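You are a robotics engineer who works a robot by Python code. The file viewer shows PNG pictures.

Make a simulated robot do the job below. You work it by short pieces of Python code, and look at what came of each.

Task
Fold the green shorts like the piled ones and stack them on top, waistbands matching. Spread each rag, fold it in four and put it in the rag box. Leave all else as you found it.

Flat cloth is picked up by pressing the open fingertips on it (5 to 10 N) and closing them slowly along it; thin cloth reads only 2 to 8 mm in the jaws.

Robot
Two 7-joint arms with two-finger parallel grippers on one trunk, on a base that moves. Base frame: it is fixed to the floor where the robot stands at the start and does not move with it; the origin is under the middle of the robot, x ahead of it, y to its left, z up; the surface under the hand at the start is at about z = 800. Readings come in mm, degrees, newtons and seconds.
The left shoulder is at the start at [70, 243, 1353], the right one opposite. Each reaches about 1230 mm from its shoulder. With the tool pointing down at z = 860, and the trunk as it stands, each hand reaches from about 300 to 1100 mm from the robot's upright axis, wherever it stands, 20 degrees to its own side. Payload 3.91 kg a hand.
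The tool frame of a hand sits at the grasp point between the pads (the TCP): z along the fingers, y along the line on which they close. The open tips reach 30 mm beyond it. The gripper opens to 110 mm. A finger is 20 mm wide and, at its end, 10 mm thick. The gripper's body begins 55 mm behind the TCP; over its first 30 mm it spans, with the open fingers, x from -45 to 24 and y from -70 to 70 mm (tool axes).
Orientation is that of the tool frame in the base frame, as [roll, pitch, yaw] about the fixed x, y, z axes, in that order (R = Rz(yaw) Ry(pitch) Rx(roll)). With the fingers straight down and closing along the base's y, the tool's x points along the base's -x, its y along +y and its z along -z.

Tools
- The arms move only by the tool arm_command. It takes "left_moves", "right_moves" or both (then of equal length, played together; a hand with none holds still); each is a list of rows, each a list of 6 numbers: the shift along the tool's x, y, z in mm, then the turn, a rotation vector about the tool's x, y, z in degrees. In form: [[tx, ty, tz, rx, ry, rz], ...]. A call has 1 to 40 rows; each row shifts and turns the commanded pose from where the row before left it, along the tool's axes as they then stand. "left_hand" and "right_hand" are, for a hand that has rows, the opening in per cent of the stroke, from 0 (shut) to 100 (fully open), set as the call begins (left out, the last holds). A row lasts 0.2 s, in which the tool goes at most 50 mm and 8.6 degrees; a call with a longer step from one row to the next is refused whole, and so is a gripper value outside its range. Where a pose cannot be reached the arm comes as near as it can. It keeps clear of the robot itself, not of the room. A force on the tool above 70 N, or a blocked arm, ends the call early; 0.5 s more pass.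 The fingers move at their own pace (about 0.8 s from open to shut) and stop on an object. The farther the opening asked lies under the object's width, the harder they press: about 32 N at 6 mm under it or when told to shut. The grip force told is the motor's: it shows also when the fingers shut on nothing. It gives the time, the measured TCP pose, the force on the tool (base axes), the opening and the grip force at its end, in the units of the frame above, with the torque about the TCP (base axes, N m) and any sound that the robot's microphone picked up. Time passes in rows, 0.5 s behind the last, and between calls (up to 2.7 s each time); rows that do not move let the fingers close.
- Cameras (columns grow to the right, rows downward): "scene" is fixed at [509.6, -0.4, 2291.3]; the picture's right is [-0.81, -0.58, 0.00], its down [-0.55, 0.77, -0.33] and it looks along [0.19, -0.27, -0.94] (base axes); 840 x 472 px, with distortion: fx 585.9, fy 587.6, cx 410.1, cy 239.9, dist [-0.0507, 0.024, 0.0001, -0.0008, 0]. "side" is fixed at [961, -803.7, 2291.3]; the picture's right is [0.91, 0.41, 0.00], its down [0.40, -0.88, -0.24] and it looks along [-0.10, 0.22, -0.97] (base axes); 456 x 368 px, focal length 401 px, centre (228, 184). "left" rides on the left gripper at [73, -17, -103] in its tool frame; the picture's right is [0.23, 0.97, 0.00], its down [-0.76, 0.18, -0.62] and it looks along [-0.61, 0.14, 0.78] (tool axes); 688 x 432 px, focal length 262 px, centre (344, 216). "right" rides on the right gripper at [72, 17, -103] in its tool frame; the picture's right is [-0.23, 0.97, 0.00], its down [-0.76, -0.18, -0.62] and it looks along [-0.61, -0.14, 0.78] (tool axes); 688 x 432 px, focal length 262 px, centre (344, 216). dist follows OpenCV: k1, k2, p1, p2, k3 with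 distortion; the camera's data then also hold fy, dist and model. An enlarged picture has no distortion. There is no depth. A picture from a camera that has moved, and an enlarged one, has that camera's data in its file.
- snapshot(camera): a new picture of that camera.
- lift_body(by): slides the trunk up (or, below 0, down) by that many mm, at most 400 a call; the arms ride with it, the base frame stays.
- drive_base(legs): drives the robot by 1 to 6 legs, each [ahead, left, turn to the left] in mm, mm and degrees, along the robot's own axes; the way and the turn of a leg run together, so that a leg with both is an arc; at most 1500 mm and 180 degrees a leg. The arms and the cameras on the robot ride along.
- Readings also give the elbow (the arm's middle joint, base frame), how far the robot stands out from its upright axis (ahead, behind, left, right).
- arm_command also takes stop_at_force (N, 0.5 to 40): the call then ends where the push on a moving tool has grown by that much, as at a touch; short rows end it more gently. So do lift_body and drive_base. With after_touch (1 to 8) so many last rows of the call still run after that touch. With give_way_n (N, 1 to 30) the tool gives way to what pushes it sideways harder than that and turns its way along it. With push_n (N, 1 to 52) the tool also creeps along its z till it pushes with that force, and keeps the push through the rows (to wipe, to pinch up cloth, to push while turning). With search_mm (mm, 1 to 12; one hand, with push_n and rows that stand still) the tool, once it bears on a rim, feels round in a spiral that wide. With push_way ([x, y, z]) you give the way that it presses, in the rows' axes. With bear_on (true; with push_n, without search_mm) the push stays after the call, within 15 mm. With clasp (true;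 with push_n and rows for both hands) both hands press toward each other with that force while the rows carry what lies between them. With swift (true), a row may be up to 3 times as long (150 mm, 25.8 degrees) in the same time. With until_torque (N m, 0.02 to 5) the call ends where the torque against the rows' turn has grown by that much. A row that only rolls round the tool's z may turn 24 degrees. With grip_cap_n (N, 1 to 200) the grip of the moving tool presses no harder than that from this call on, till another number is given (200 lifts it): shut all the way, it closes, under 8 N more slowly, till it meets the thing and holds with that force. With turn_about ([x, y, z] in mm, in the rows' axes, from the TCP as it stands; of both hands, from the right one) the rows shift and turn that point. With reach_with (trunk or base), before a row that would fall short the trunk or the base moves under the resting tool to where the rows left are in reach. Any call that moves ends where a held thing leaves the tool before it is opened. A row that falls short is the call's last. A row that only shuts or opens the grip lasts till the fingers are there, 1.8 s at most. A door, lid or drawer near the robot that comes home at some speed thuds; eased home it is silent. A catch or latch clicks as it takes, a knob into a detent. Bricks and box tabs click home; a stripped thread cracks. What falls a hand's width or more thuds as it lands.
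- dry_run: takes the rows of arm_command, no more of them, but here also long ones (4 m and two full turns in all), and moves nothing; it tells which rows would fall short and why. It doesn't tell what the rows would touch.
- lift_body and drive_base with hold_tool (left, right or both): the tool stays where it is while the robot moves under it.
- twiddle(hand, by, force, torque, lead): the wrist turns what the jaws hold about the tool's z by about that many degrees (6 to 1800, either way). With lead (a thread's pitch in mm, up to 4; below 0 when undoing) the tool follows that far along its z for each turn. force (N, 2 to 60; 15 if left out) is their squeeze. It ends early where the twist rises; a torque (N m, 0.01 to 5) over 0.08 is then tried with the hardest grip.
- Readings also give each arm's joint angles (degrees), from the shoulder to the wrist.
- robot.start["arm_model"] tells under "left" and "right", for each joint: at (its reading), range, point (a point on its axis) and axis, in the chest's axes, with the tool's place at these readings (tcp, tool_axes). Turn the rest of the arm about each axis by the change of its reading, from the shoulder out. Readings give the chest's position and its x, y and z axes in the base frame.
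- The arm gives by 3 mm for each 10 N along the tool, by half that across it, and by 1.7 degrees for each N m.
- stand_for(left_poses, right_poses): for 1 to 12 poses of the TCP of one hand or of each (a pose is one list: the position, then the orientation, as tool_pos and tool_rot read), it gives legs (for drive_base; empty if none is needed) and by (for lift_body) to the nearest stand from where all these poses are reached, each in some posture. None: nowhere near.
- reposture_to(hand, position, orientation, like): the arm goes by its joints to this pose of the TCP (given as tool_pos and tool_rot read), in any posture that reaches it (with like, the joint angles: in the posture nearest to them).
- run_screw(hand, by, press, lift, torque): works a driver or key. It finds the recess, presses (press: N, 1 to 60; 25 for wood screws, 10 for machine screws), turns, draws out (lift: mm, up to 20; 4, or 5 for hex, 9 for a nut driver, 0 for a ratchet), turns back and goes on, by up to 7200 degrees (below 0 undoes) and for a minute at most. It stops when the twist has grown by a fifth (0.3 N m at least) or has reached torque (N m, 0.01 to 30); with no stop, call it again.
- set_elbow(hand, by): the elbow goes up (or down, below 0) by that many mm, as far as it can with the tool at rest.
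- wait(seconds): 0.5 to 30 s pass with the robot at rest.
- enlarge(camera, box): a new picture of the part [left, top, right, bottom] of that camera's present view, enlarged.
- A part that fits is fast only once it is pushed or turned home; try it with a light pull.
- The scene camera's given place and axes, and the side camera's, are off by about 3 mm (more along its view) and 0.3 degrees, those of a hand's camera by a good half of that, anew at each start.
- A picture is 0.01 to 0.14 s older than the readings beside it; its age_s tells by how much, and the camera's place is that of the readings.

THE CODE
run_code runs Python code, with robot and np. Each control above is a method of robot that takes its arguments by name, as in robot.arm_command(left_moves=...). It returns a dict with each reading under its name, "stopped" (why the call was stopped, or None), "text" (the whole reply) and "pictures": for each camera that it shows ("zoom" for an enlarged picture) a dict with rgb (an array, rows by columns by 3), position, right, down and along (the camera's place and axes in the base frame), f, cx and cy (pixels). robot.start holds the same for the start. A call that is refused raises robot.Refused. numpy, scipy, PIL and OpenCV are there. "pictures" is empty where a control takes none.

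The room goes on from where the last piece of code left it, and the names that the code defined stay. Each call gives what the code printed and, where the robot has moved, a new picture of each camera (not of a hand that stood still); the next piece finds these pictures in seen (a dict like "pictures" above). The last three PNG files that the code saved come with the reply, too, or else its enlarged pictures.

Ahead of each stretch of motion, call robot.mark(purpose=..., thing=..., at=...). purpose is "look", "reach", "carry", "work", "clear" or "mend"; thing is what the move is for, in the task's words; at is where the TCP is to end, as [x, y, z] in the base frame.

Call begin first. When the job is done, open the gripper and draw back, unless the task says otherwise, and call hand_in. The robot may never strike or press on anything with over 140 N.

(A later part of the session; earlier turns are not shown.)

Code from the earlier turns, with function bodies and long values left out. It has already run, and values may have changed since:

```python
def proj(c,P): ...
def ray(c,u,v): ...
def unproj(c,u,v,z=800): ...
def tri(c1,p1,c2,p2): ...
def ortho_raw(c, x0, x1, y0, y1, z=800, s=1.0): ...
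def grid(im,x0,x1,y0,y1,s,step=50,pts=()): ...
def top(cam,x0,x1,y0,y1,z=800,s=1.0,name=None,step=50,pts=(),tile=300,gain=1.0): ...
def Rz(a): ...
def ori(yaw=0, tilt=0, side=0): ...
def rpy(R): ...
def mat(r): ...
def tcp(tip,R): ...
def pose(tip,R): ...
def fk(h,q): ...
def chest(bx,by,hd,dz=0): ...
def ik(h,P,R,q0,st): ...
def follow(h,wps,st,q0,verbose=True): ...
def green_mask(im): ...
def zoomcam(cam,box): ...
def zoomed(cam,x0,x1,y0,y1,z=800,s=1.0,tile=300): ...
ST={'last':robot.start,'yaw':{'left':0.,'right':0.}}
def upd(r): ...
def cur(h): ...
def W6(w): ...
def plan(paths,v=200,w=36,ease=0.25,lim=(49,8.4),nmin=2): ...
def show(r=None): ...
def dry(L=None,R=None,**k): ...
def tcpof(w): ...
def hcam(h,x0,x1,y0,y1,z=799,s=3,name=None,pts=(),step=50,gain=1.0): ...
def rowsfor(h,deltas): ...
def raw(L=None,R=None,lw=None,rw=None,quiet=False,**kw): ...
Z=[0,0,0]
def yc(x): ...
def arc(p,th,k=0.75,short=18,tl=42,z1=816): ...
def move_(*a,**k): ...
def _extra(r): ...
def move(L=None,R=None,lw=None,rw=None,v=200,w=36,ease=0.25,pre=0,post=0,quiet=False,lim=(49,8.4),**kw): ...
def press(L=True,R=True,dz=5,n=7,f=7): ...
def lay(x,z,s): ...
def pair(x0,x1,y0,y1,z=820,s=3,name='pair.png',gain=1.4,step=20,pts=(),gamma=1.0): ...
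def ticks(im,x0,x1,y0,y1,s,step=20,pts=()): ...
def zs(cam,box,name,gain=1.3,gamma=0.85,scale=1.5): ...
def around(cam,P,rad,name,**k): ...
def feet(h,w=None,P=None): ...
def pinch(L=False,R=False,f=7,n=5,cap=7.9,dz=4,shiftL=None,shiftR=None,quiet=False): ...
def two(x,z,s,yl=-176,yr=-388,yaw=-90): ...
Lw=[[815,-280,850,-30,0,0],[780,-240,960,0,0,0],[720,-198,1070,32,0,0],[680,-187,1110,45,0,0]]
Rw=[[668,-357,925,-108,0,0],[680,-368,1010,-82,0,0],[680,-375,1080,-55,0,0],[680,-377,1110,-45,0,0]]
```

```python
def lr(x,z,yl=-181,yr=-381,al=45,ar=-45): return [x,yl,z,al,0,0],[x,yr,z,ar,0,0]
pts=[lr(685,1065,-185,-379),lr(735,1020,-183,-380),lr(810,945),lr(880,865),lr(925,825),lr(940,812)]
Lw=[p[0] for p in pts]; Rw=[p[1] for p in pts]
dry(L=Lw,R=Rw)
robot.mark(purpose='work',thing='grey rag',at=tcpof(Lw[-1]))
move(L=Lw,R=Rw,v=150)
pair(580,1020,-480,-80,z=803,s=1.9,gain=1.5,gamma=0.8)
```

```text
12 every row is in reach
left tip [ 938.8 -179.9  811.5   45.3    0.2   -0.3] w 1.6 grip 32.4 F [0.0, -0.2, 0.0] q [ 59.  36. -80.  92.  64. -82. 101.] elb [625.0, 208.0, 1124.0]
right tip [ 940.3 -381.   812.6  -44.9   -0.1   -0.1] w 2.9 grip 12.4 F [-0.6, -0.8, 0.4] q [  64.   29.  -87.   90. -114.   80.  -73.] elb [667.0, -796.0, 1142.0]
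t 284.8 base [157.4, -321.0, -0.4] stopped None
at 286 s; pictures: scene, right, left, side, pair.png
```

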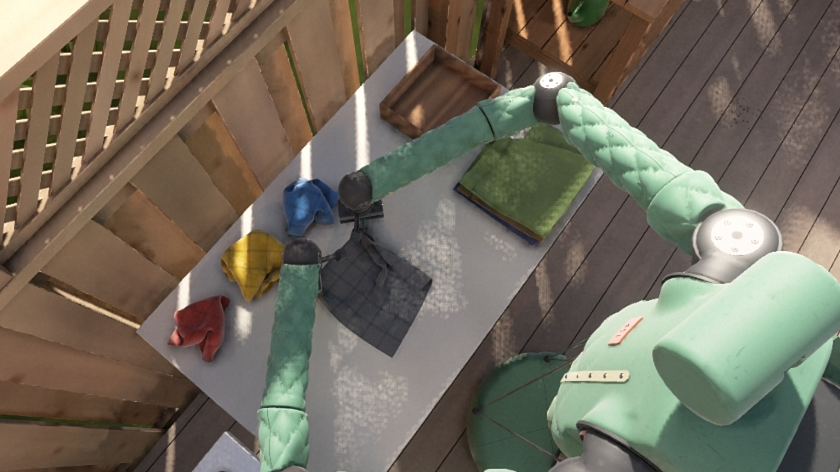

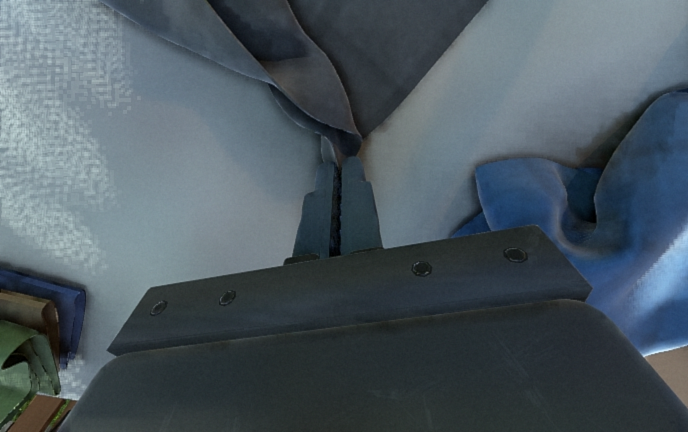

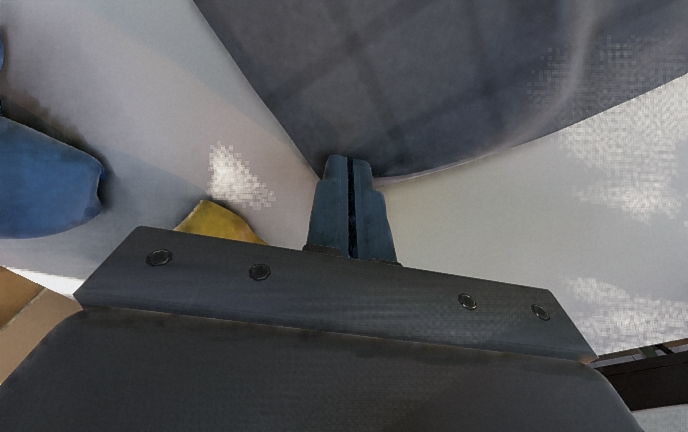

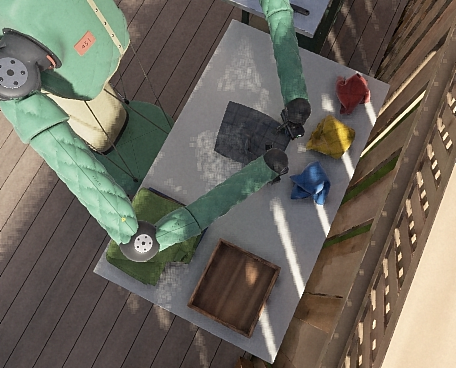

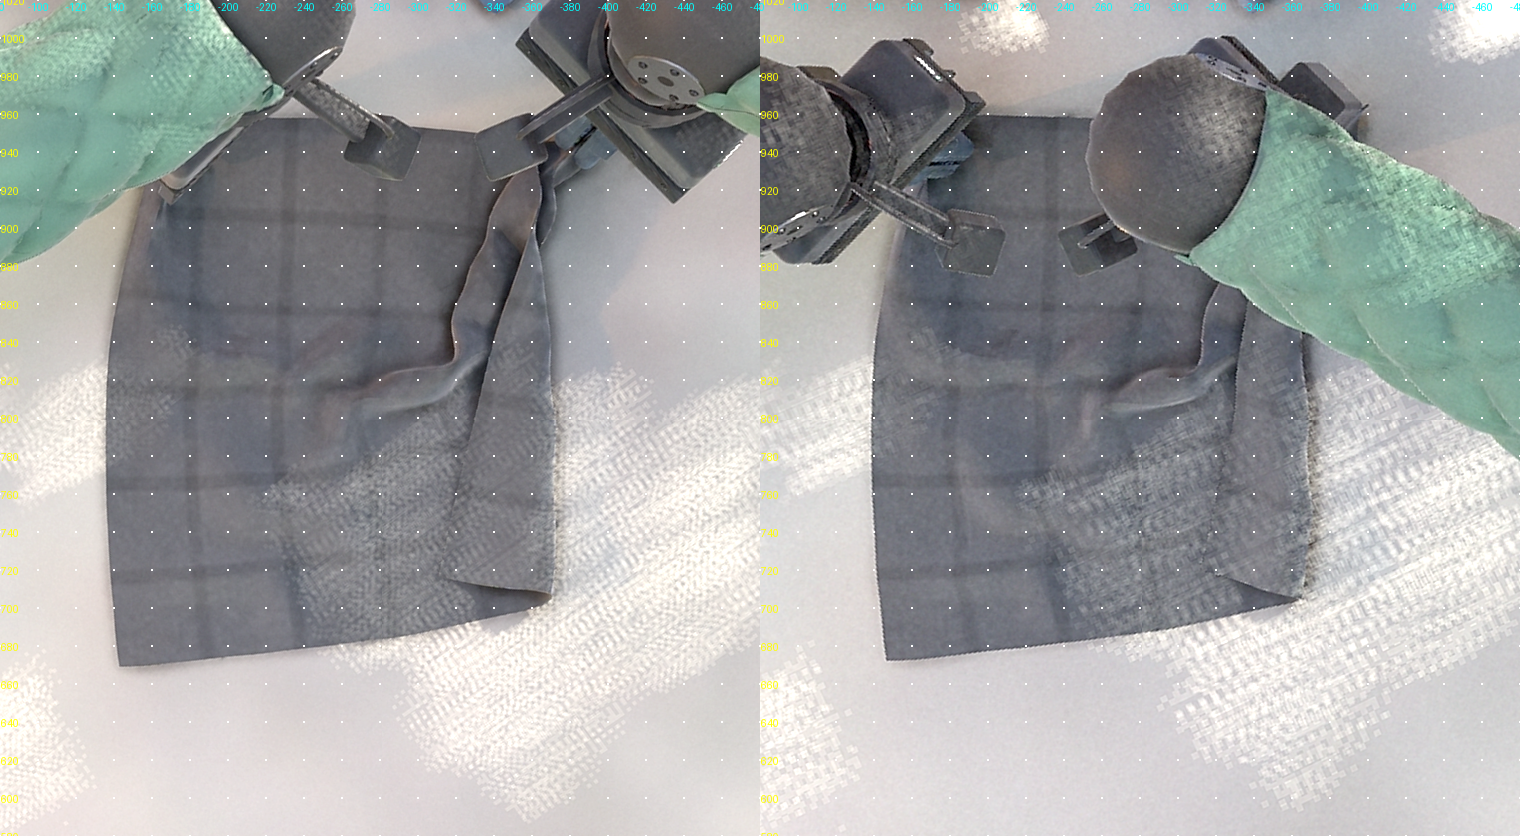

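```python
Rw=[[941,-385,812,-45,0,0],[940,-420,835,-50,0,0],[890,-470,900,-75,0,0],[850,-480,915,-90,0,0]]
robot.mark(purpose='clear',thing='grey rag',at=tcpof(Rw[-1]))
move(R=Rw,rw=40,pre=3,v=170)
pair(620,1000,-480,-100,z=803,s=2.1,gain=1.5,gamma=0.8)
```

```text
left tip [ 938.9 -180.8  811.5   45.3    0.2   -0.3] w 1.6 grip 31.7 F [0.0, -0.2, -0.1] q [ 59.  36. -80.  92.  64. -82. 101.] elb [625.0, 207.0, 1124.0]
right tip [ 850.1 -479.5  915.2  -89.8    0.1    0.1] w 39.7 grip 0.0 F [-0.4, -0.7, 0.7] q [  63.   44.  -80.  110. -112.   88.  -25.] elb [596.0, -916.0, 1172.0]
t 290.2 base [157.4, -321.0, -0.4] stopped None
at 291 s; pictures: scene, right, side, pair.png
```

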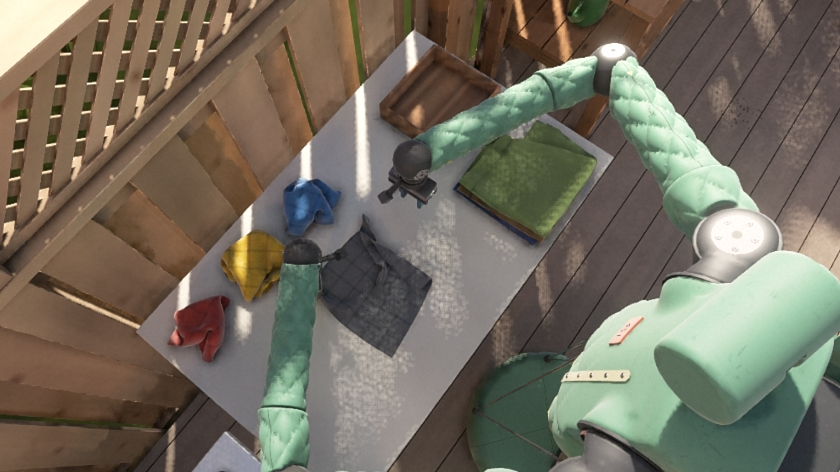

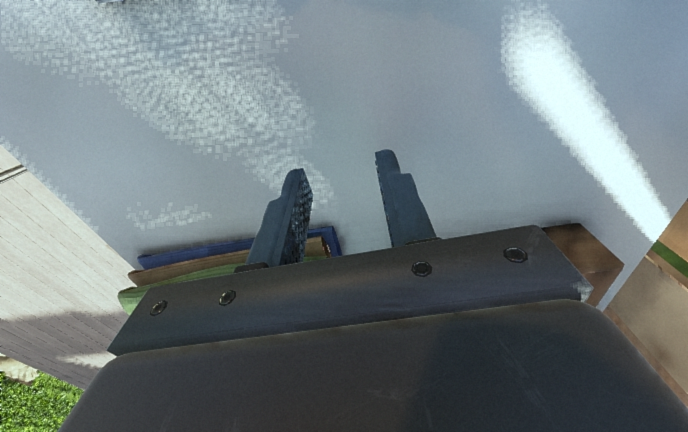

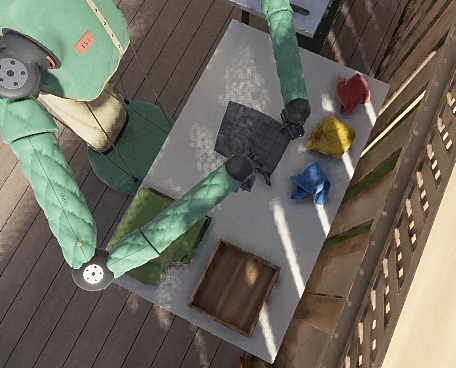

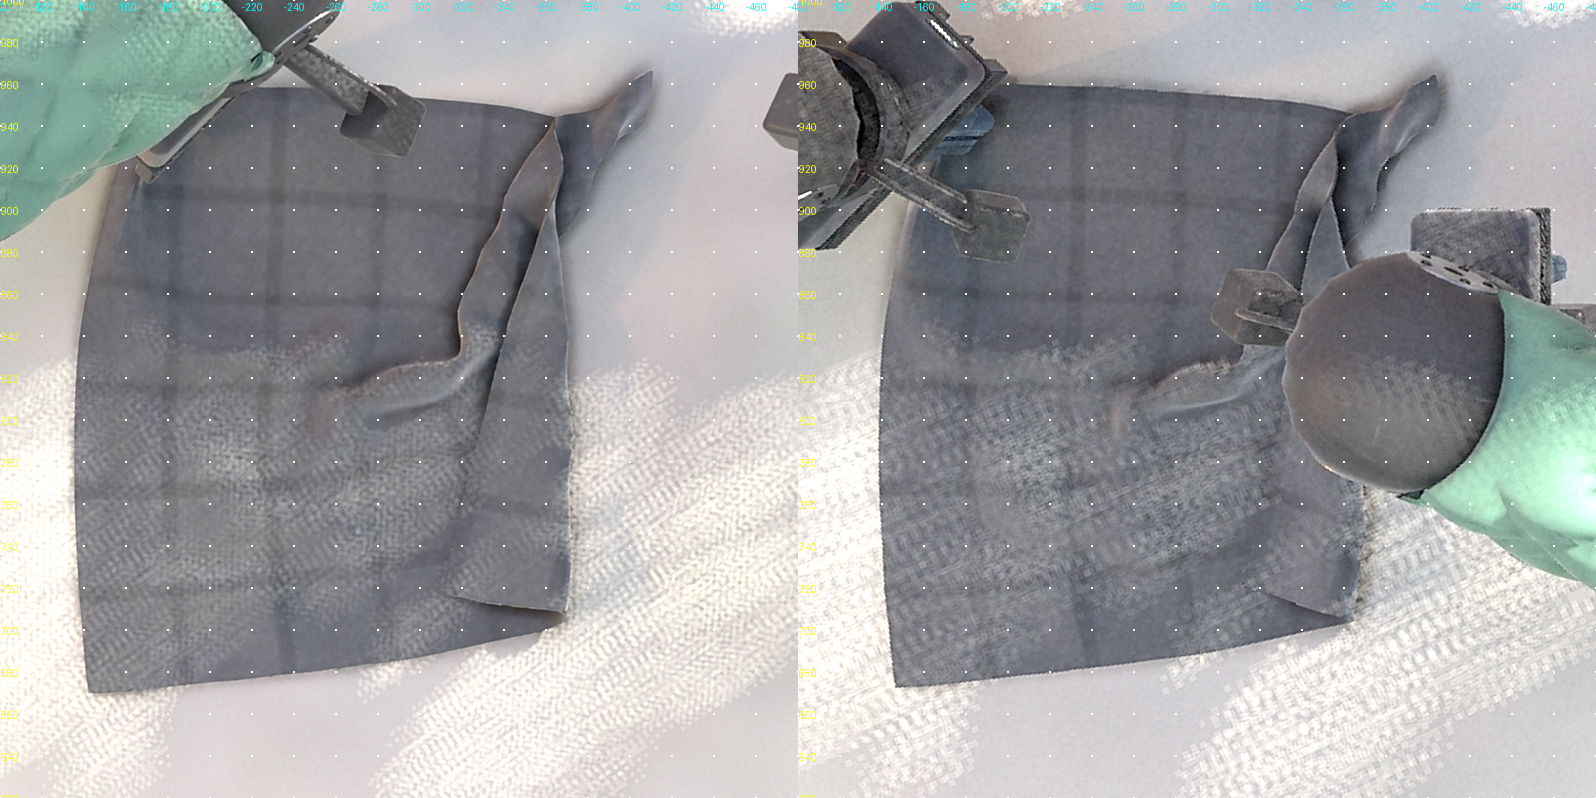

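```python
Lw=[[941,-178,813,45,0,0],[940,-160,850,30,0,0],[870,-145,875,-45,0,0],[820,-152,835,-87,0,0],[816,-154,810,-90,0,0]]
Rw=[[850,-480,915,-90,0,0],[840,-460,912,-90,3,0],[815,-400,900,-90,10,0],[795,-340,870,-90,17,0],[790,-310,850,-90,20,0]]
dry(L=Lw,R=Rw)
robot.mark(purpose='work',thing='grey rag',at=tcpof(Lw[-1]))
move(L=Lw,R=Rw,lw=50,rw=100,pre=3,v=200,w=42,quiet=True)
raw(L=[[0,0,-4]]+[Z]*4,push_n=7,bear_on=True)
pair(620,1000,-480,-100,z=803,s=2.1,gain=1.5,gamma=0.8)
```

```text
22 every row is in reach
left tip [ 816.5 -153.2  801.6  -90.     0.    -0. ] w 49.9 grip 0.0 F [-1.0, -2.0, 6.6] q [ 65.  45. -96. 108.  65. -74. -22.] elb [600.0, 275.0, 1181.0]
right tip [ 791.  -310.1  849.2  -90.2   20.1   -0.1] w 99.5 grip 0.0 F [-0.7, -0.6, 1.1] q [  53.   36.  -79.  111. -116.   71.  -19.] elb [596.0, -851.0, 1083.0]
t 298.8 base [157.4, -321.0, -0.4] stopped None
at 299 s; pictures: scene, right, left, side, pair.png
```

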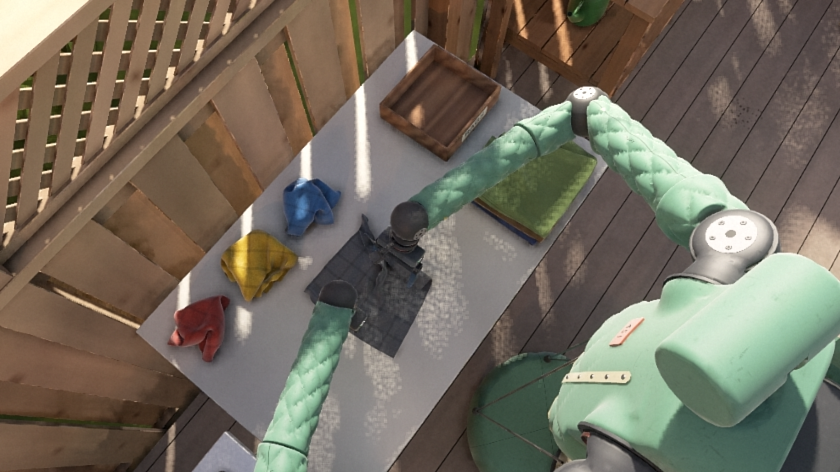

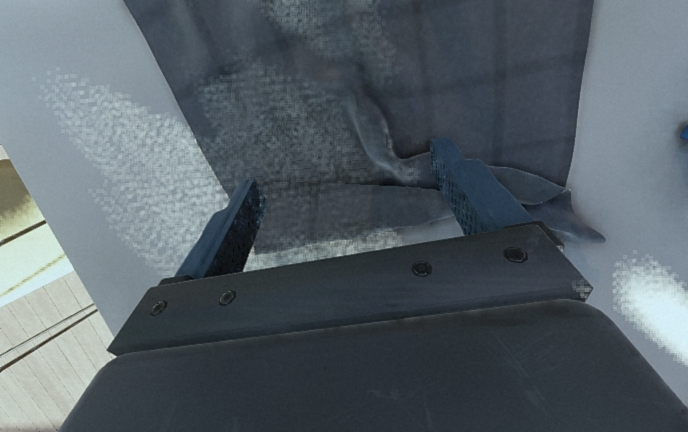

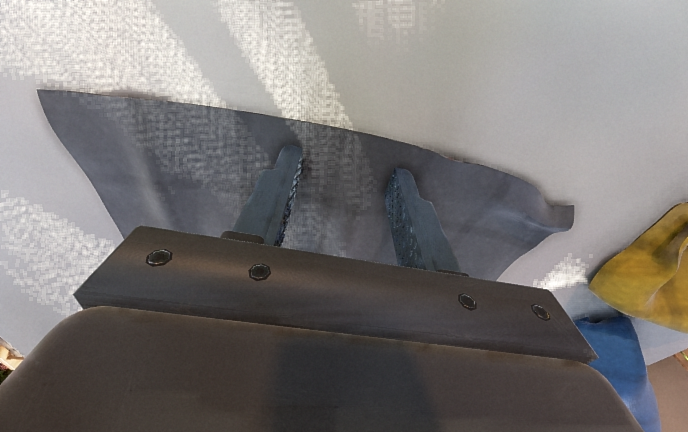

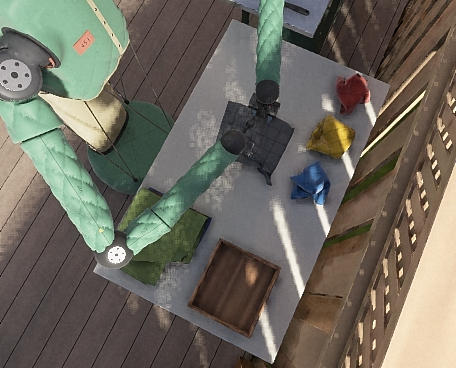

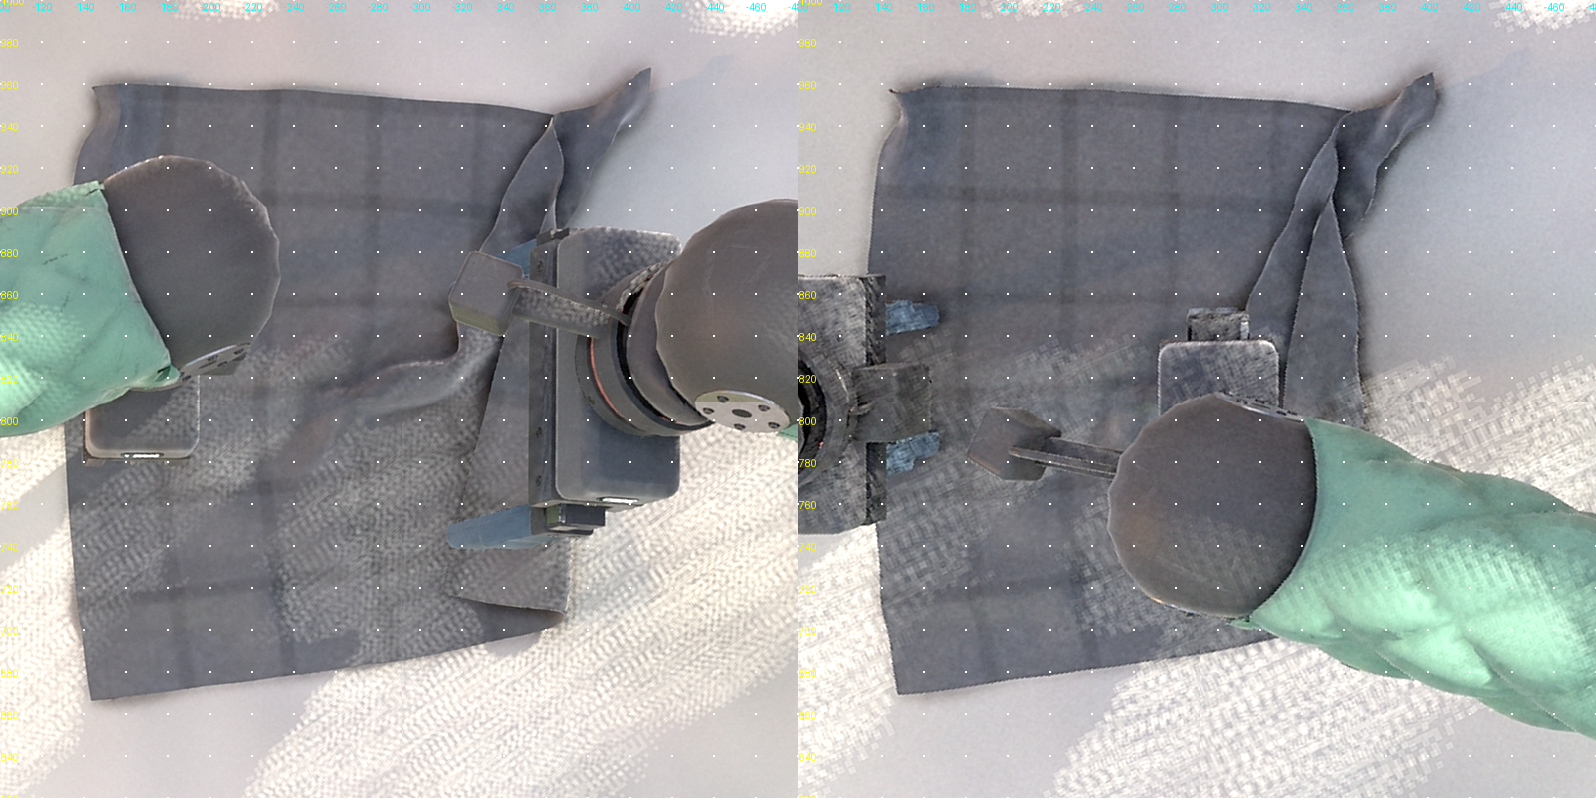

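```python
Rw=[[792,-292,825,-90,20,0],[793,-290,807.5,-90,20,0],[793,-305,806.3,-90,20,0],[793,-360,805.5,-90,15,0],[793,-430,804.8,-90,10,0],[795,-455,815,-90,8,0],[800,-465,860,-90,4,0]]
robot.mark(purpose='work',thing='grey rag',at=tcpof(Rw[-3]))
move(R=Rw,v=80)
pair(620,1000,-480,-100,z=803,s=2.1,gain=1.5,gamma=0.8)
```

```text
left tip [ 816.7 -153.6  801.6  -90.     0.1    0.1] w 49.9 grip 0.1 F [-0.9, 0.0, 6.6] q [ 65.  45. -96. 108.  65. -74. -22.] elb [600.0, 275.0, 1181.0]
right tip [ 799.3 -464.4  861.3  -90.2    4.2    0.1] w 99.5 grip 0.0 F [-0.9, -0.7, 0.5] q [  57.   46.  -81.  114. -115.   82.  -22.] elb [569.0, -926.1, 1143.0]
t 303.1 base [157.4, -321.0, -0.4] stopped None
at 303 s; pictures: scene, right, side, pair.png
```

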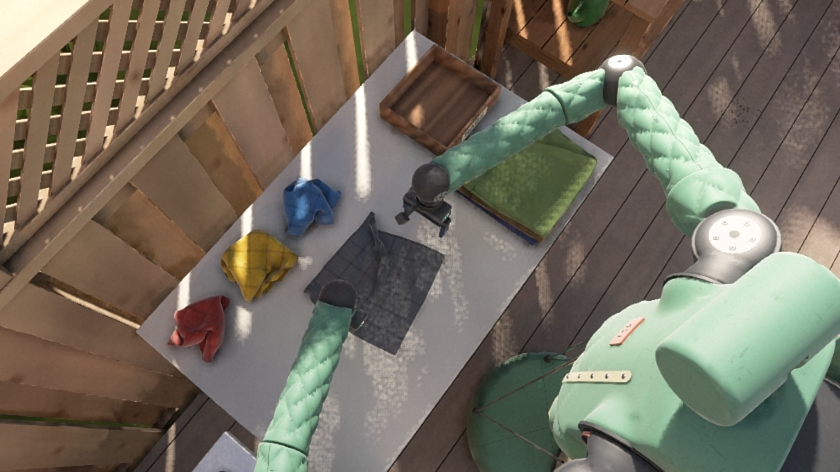

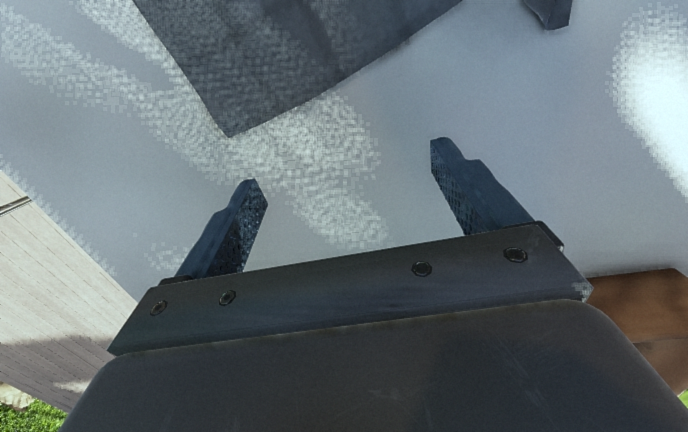

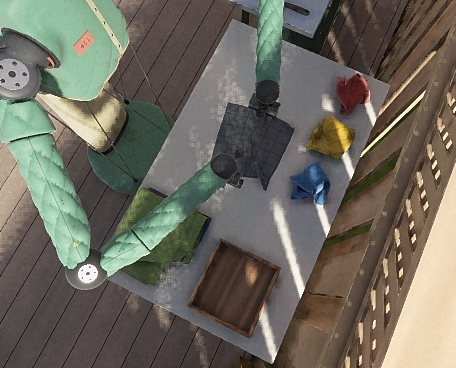

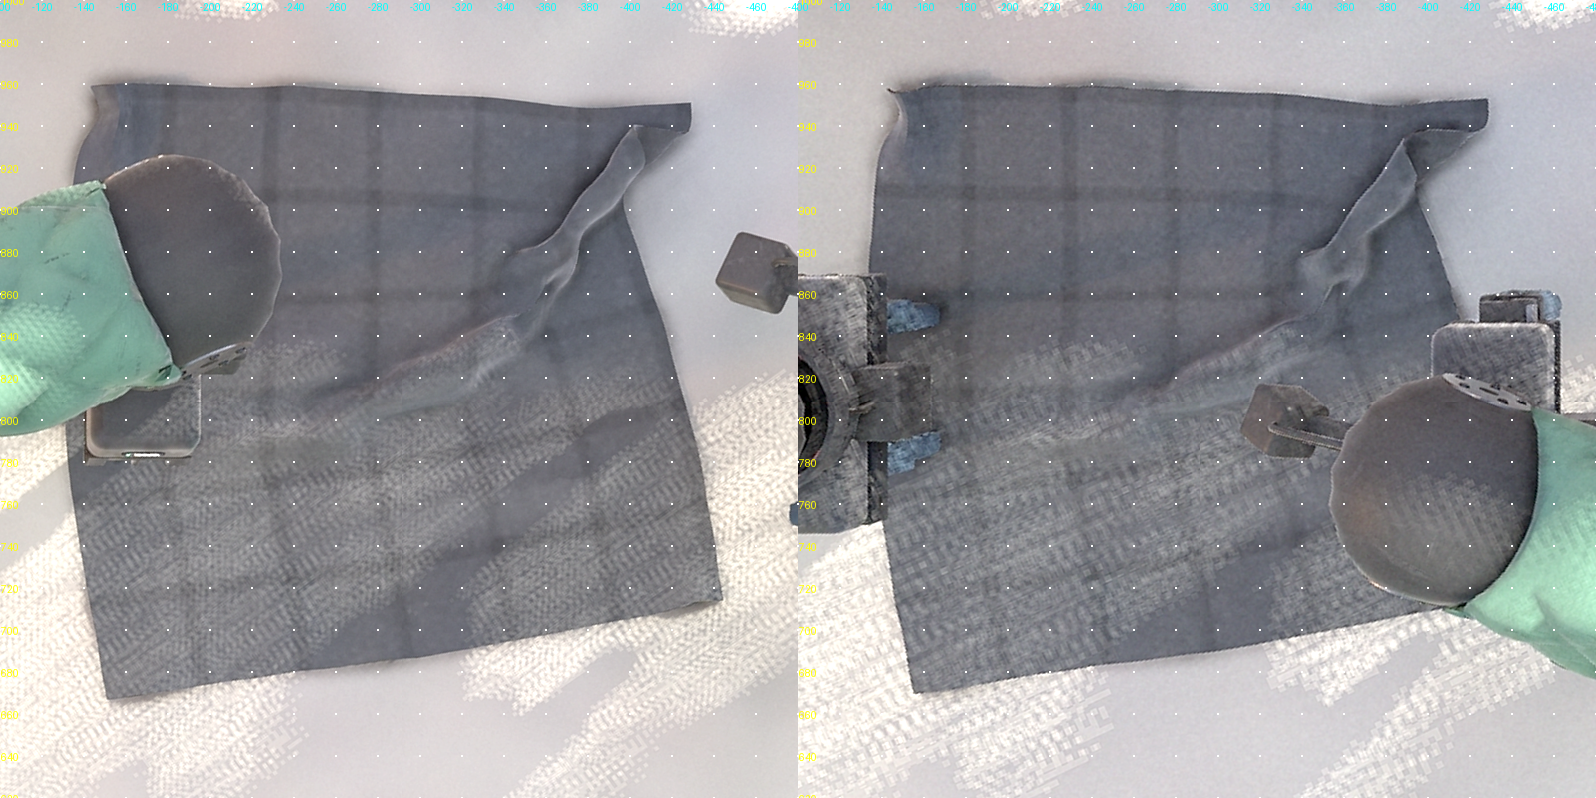

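```python
Rw=[[850,-410,855,-78,1,0],[880,-372,828,-71,0,0],[882,-368,810,-70,0,0]]
robot.mark(purpose='work',thing='grey rag',at=tcpof(Rw[-1]))
move(R=Rw,rw=60,v=150,quiet=True)
raw(R=[[0,0,-4]]+[Z]*4,push_n=6,quiet=True)
print(cur('right').round(1),ST['last']['right_ft_force'])
raw(R=[[-4.5,-1.5,0]]*4+[Z],rw=104,push_n=5)
pair(620,1000,-480,-100,z=803,s=2.1,gain=1.5,gamma=0.8)
```

```text
[ 882.3 -368.3  801.3  -70.    -0.3    0. ] [-1.5, -1.3, 5.9]
left tip [ 816.5 -153.4  801.6  -90.    -0.1    0.1] w 49.9 grip 0.1 F [-0.4, -1.1, 5.8] q [ 65.  45. -96. 108.  65. -74. -22.] elb [599.0, 275.0, 1181.0]
right tip [ 864.9 -373.8  801.4  -70.    -0.3    0. ] w 103.7 grip 0.0 F [0.9, -0.6, 4.9] q [  60.   32.  -87.   99. -118.   82.  -42.] elb [642.0, -817.0, 1117.0]
t 307.5 base [157.4, -321.0, -0.4] stopped None
at 308 s; pictures: scene, right, side, pair.png
```

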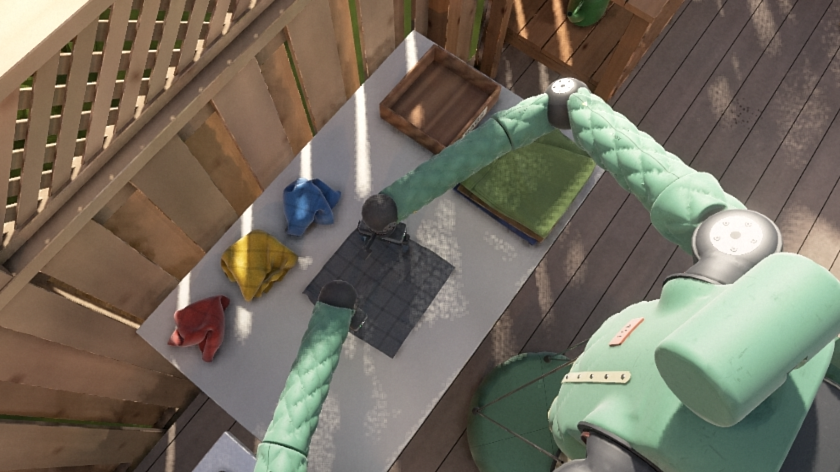

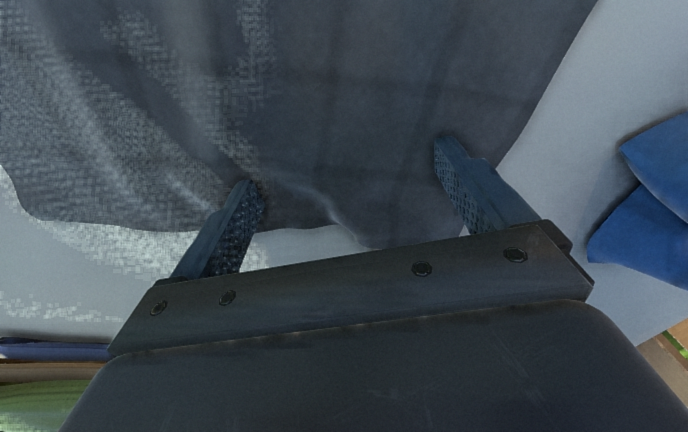

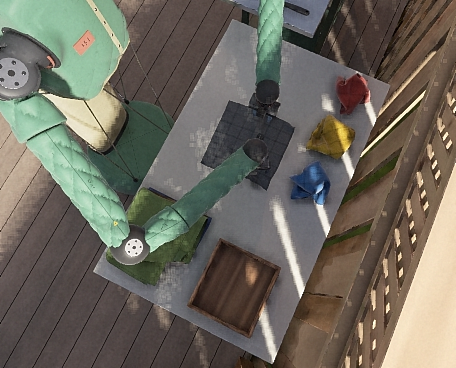

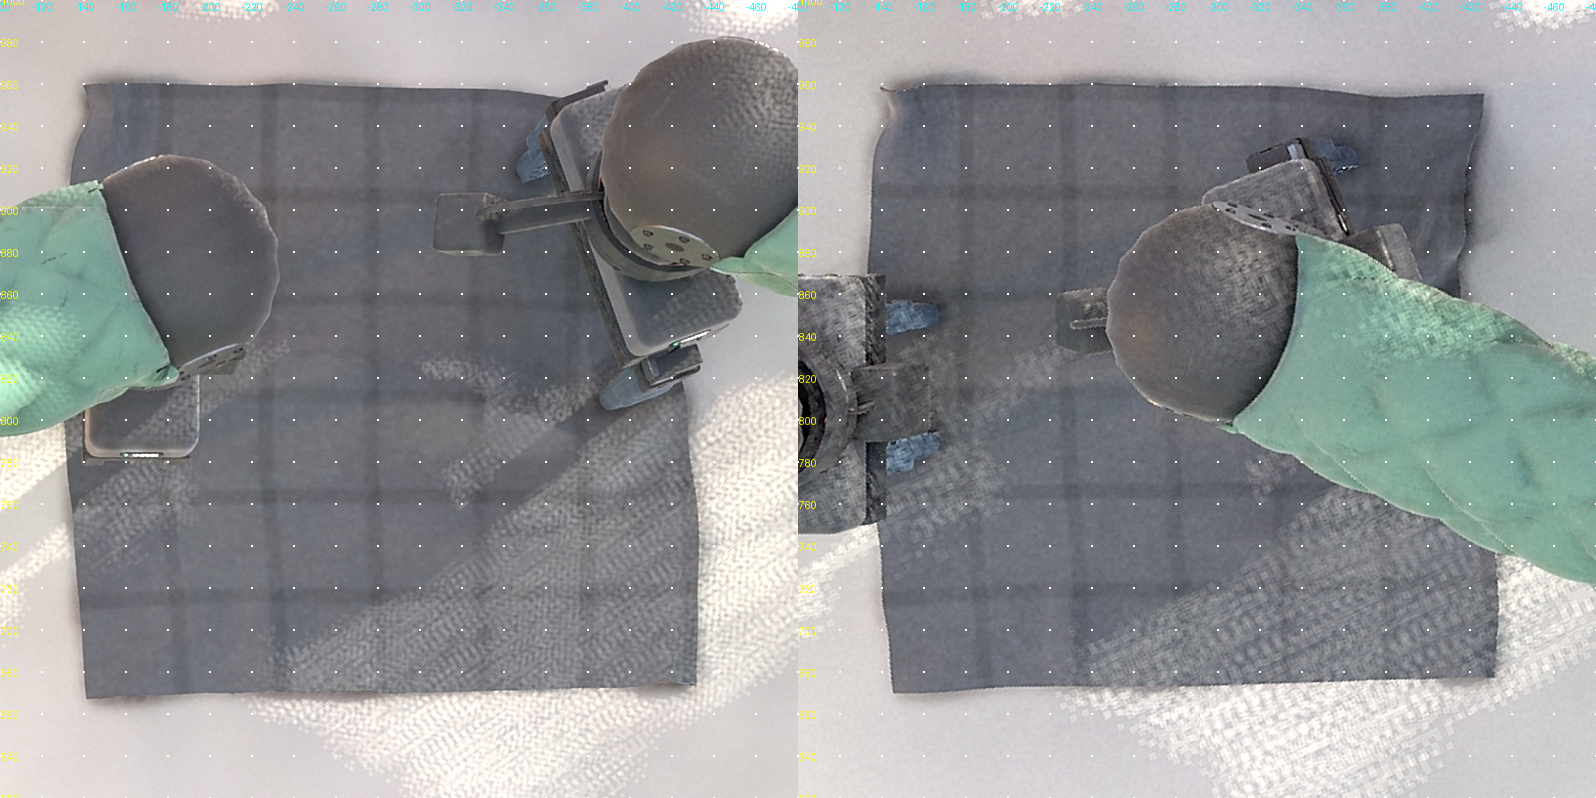

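```python
Rw=[[864,-374,816,-70,0,0],[835,-397,824,-82,0,0],[815,-408,818,-90,0,0],[815,-408,809,-90,0,0]]
robot.mark(purpose='reach',thing='grey rag',at=tcpof(Rw[-1]))
move(R=Rw[:1],v=100,quiet=True)
move(R=Rw[1:],rw=50,v=120,quiet=True)
raw(R=[[0,0,-4]]+[Z]*4,L=[Z]*5,push_n=7,quiet=True)
print(cur('left').round(1),cur('right').round(1))
raw(L=[Z]*2,R=[Z]*2,lw=0,rw=0,push_n=7,grip_cap_n=7.9,quiet=True)
raw(L=[Z]*2,R=[Z]*2,lw=0,rw=0,grip_cap_n=30)
```

```text
[ 816.6 -153.5  801.6  -90.     0.    -0. ] [ 815.5 -407.8  801.6  -89.5    0.4   -0.1]
left tip [ 816.5 -153.6  801.9  -90.2    0.    -0.2] w 8.3 grip 6.9 F [-0.5, -0.7, 7.7] q [ 65.  45. -96. 108.  64. -74. -22.] elb [599.0, 275.0, 1180.0]
right tip [ 816.  -407.9  801.6  -89.7    0.1    0.2] w 2.6 grip 31.9 F [-1.4, -1.0, 5.7] q [  56.   37.  -84.  106. -120.   83.  -21.] elb [605.0, -860.0, 1105.0]
t 315.8 base [157.4, -321.0, -0.4] stopped None
at 316 s; pictures: scene, right, left, side
```

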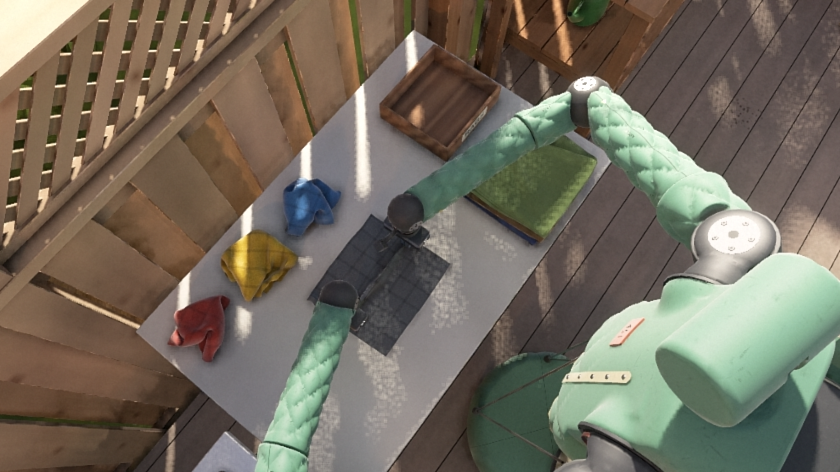

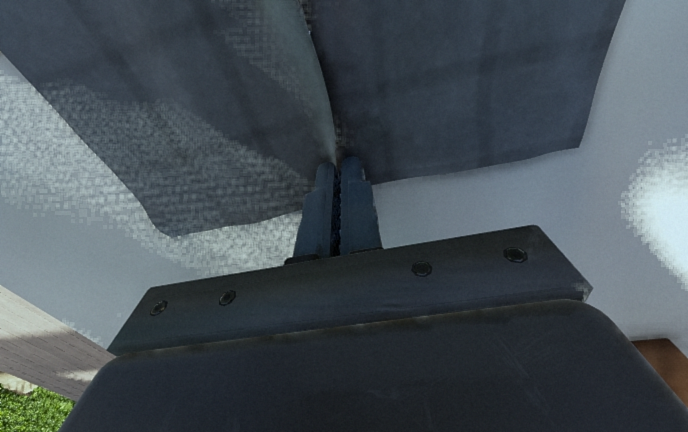

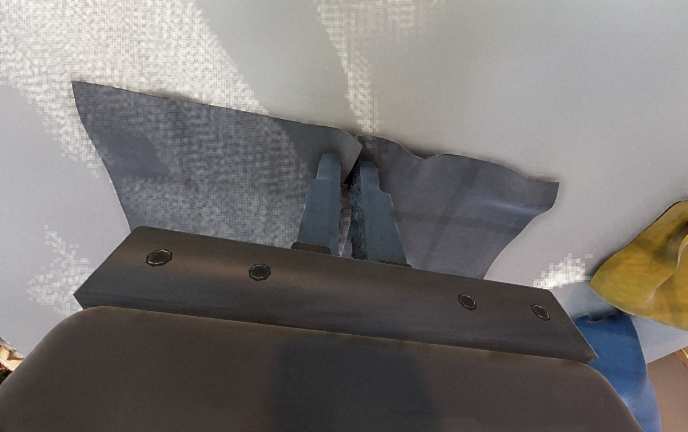

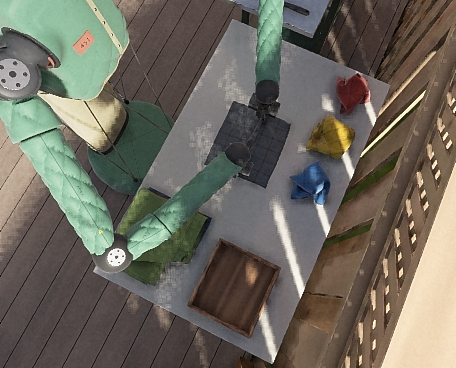

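```python
raw(L=[[0,0,1.0],Z],lw=0,grip_cap_n=200)
cl=zs('left',[280,90,440,230],'b.png',gain=1.7,gamma=0.8,scale=1.2)
```

```text
left tip [ 816.5 -153.7  802.2  -90.2    0.    -0.1] w 8.0 grip 6.0 F [0.3, -1.6, 5.1] q [ 65.  45. -96. 108.  64. -74. -22.] elb [599.0, 275.0, 1180.0]
right tip [ 816.  -407.9  801.6  -89.7    0.1    0.2] w 2.6 grip 32.1 F [-1.1, -0.8, 5.4] q [  56.   37.  -84.  106. -120.   83.  -21.] elb [605.0, -860.0, 1105.0]
t 316.3 base [157.4, -321.0, -0.4] stopped None
at 316 s; pictures: scene, side, b.png
```

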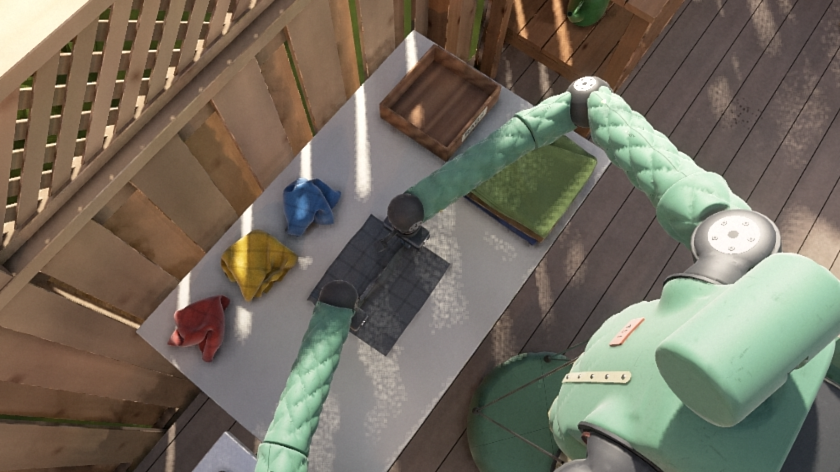

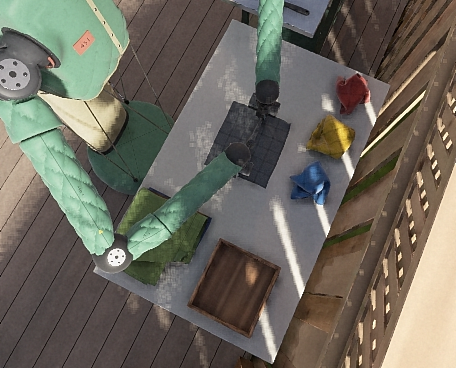

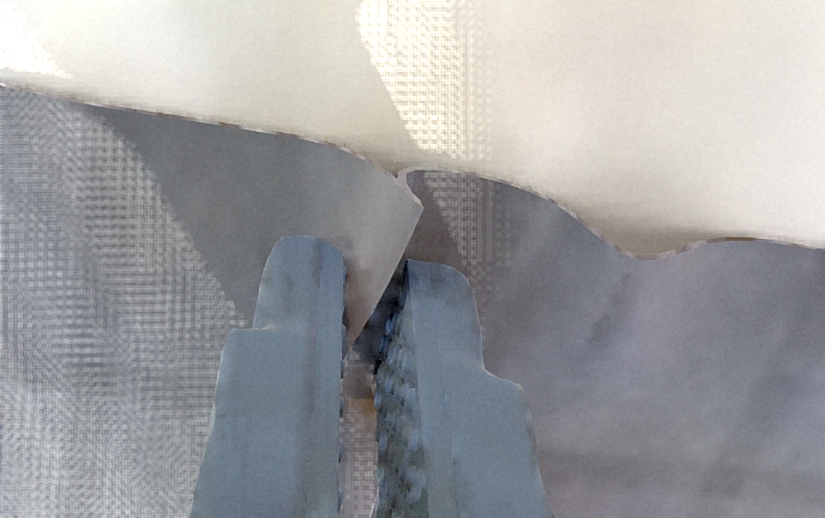

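```python
def two2(x,z,s,yl,yr): return [x,yl,z,-90,0,s],[x,yr,z,-90,0,s]
pts=[two2(816,850,-5,-154,-407),two2(816,905,-15,-155,-406),two2(815,946,-25,-155,-406)]
Lw=[p[0] for p in pts]; Rw=[p[1] for p in pts]
robot.mark(purpose='work',thing='grey rag',at=tcpof(Lw[-1]))
move(L=Lw,R=Rw,v=120)
c1=around('scene',[[815,-150,946],[815,-410,946],[760,-140,800],[870,-430,800]],50,'a.png',gain=1.6,gamma=0.75)
c2=around('side',[[815,-150,946],[815,-410,946],[760,-140,800],[870,-430,800]],50,'b.png',gain=1.6,gamma=0.75)
```

```text
OFF right [-0.4 -0.8 -3.3  0.   0.1 -0.1]
left tip [ 814.5 -154.4  943.7  -90.    -0.1  -25. ] w 2.6 grip 30.5 F [0.1, -0.6, -0.4] q [ 70.  51. -94. 127.  43. -78.  -8.] elb [573.0, 319.0, 1229.0]
right tip [ 814.6 -406.8  942.7  -90.     0.1  -25.1] w 2.6 grip 32.3 F [-0.4, -0.3, 0.2] q [  61.   42.  -84.  124. -140.   87.   -8.] elb [602.0, -896.0, 1152.0]
t 318.2 base [157.4, -321.0, -0.4] stopped None
at 319 s; pictures: scene, right, left, side, a.png, b.png
```

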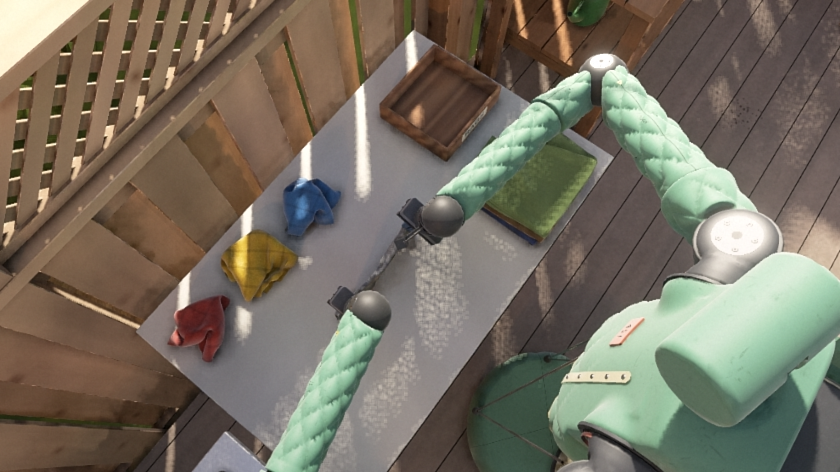

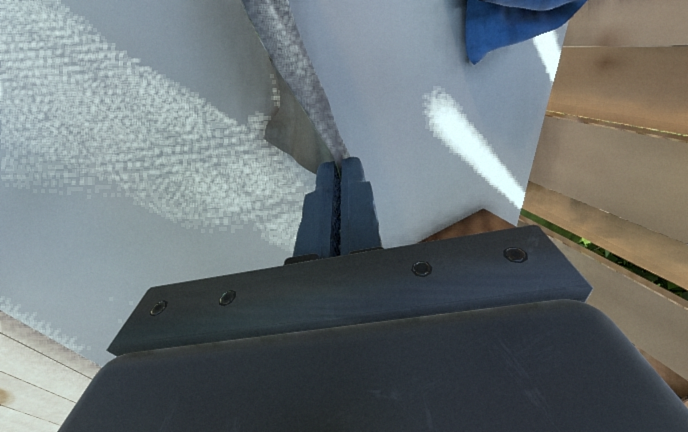

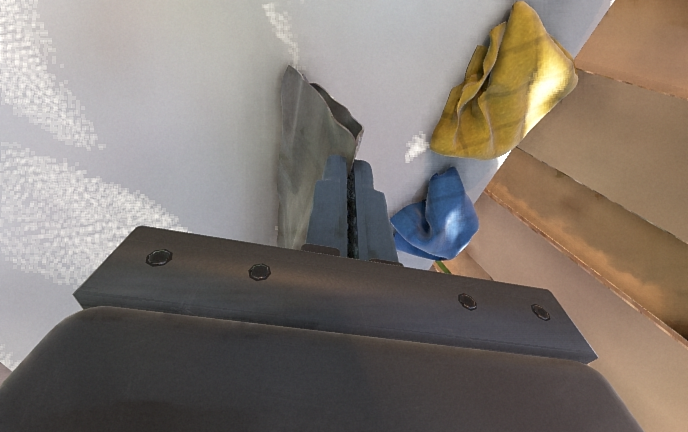

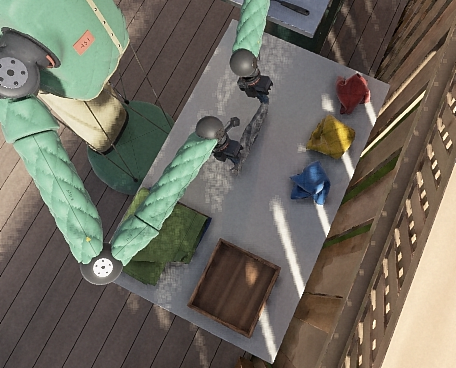

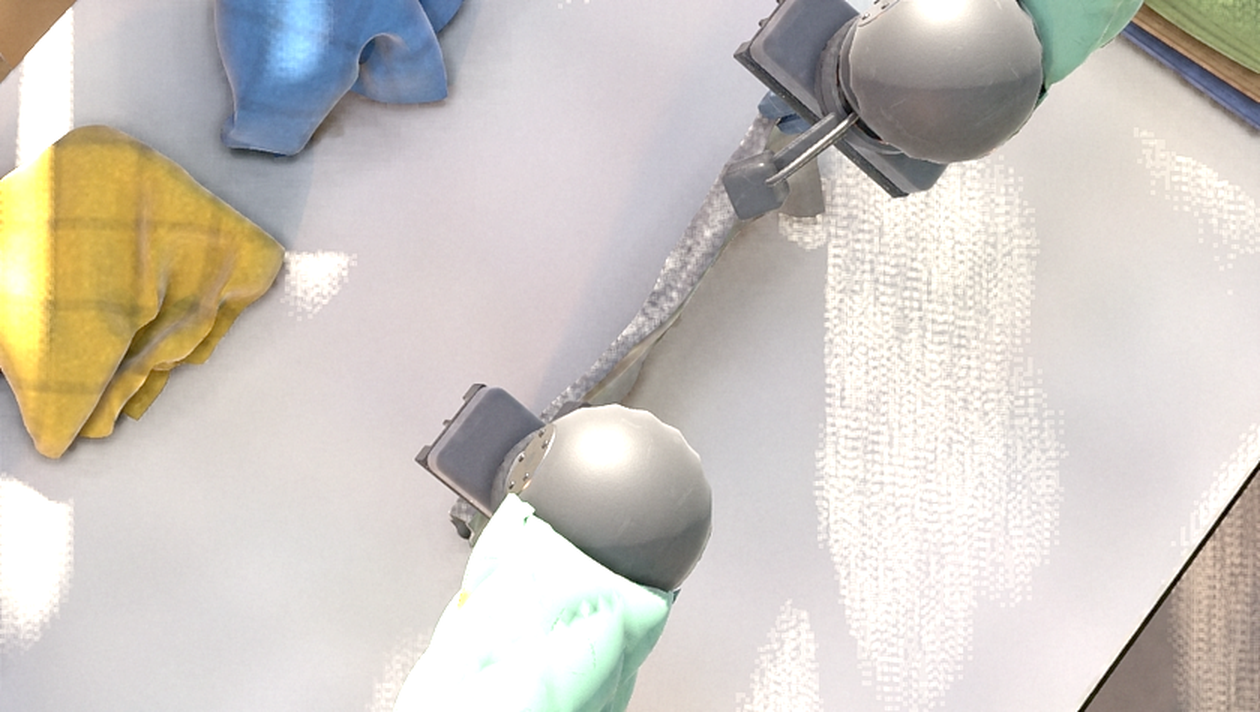

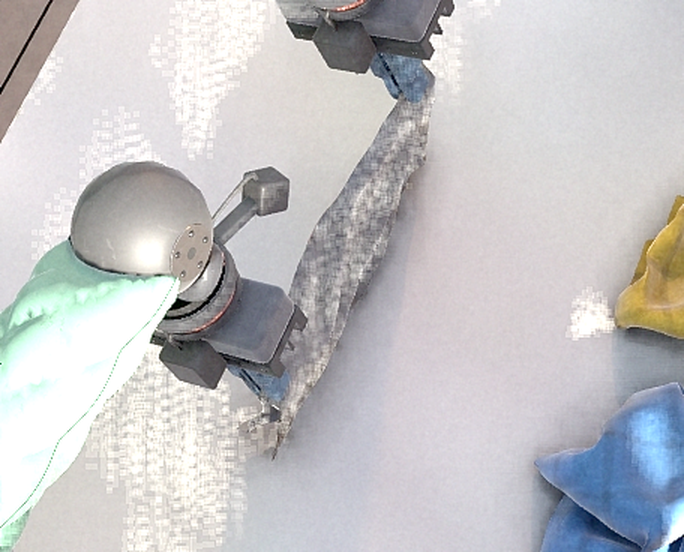

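```python
pts=[two2(795,925,-25,-155,-406),two2(750,908,-25,-155,-406),two2(700,872,-22,-155,-406),two2(660,835,-18,-155,-406),two2(635,813,-15,-155,-406)]
Lw=[p[0] for p in pts]; Rw=[p[1] for p in pts]
dry(L=Lw,R=Rw,v=110)
robot.mark(purpose='work',thing='grey rag',at=tcpof(Lw[-1]))
move(L=Lw,R=Rw,v=110)
pair(560,900,-480,-100,z=803,s=2.1,gain=1.5,gamma=0.8)
```

```text
11 every row is in reach
left tip [ 635.1 -154.9  813.   -89.9    0.1  -15.2] w 2.6 grip 31.0 F [0.5, -0.5, -0.1] q [  57.   52. -102.  134.   32.  -78.    2.] elb [527.0, 326.0, 1155.0]
right tip [ 634.1 -405.1  813.4  -90.1    0.   -15. ] w 2.6 grip 32.3 F [-1.0, -0.6, 0.6] q [  48.   42.  -92.  131. -148.   88.    0.] elb [541.0, -903.0, 1074.0]
t 322.3 base [157.4, -321.0, -0.4] stopped None
at 322 s; pictures: scene, right, left, side, pair.png
```

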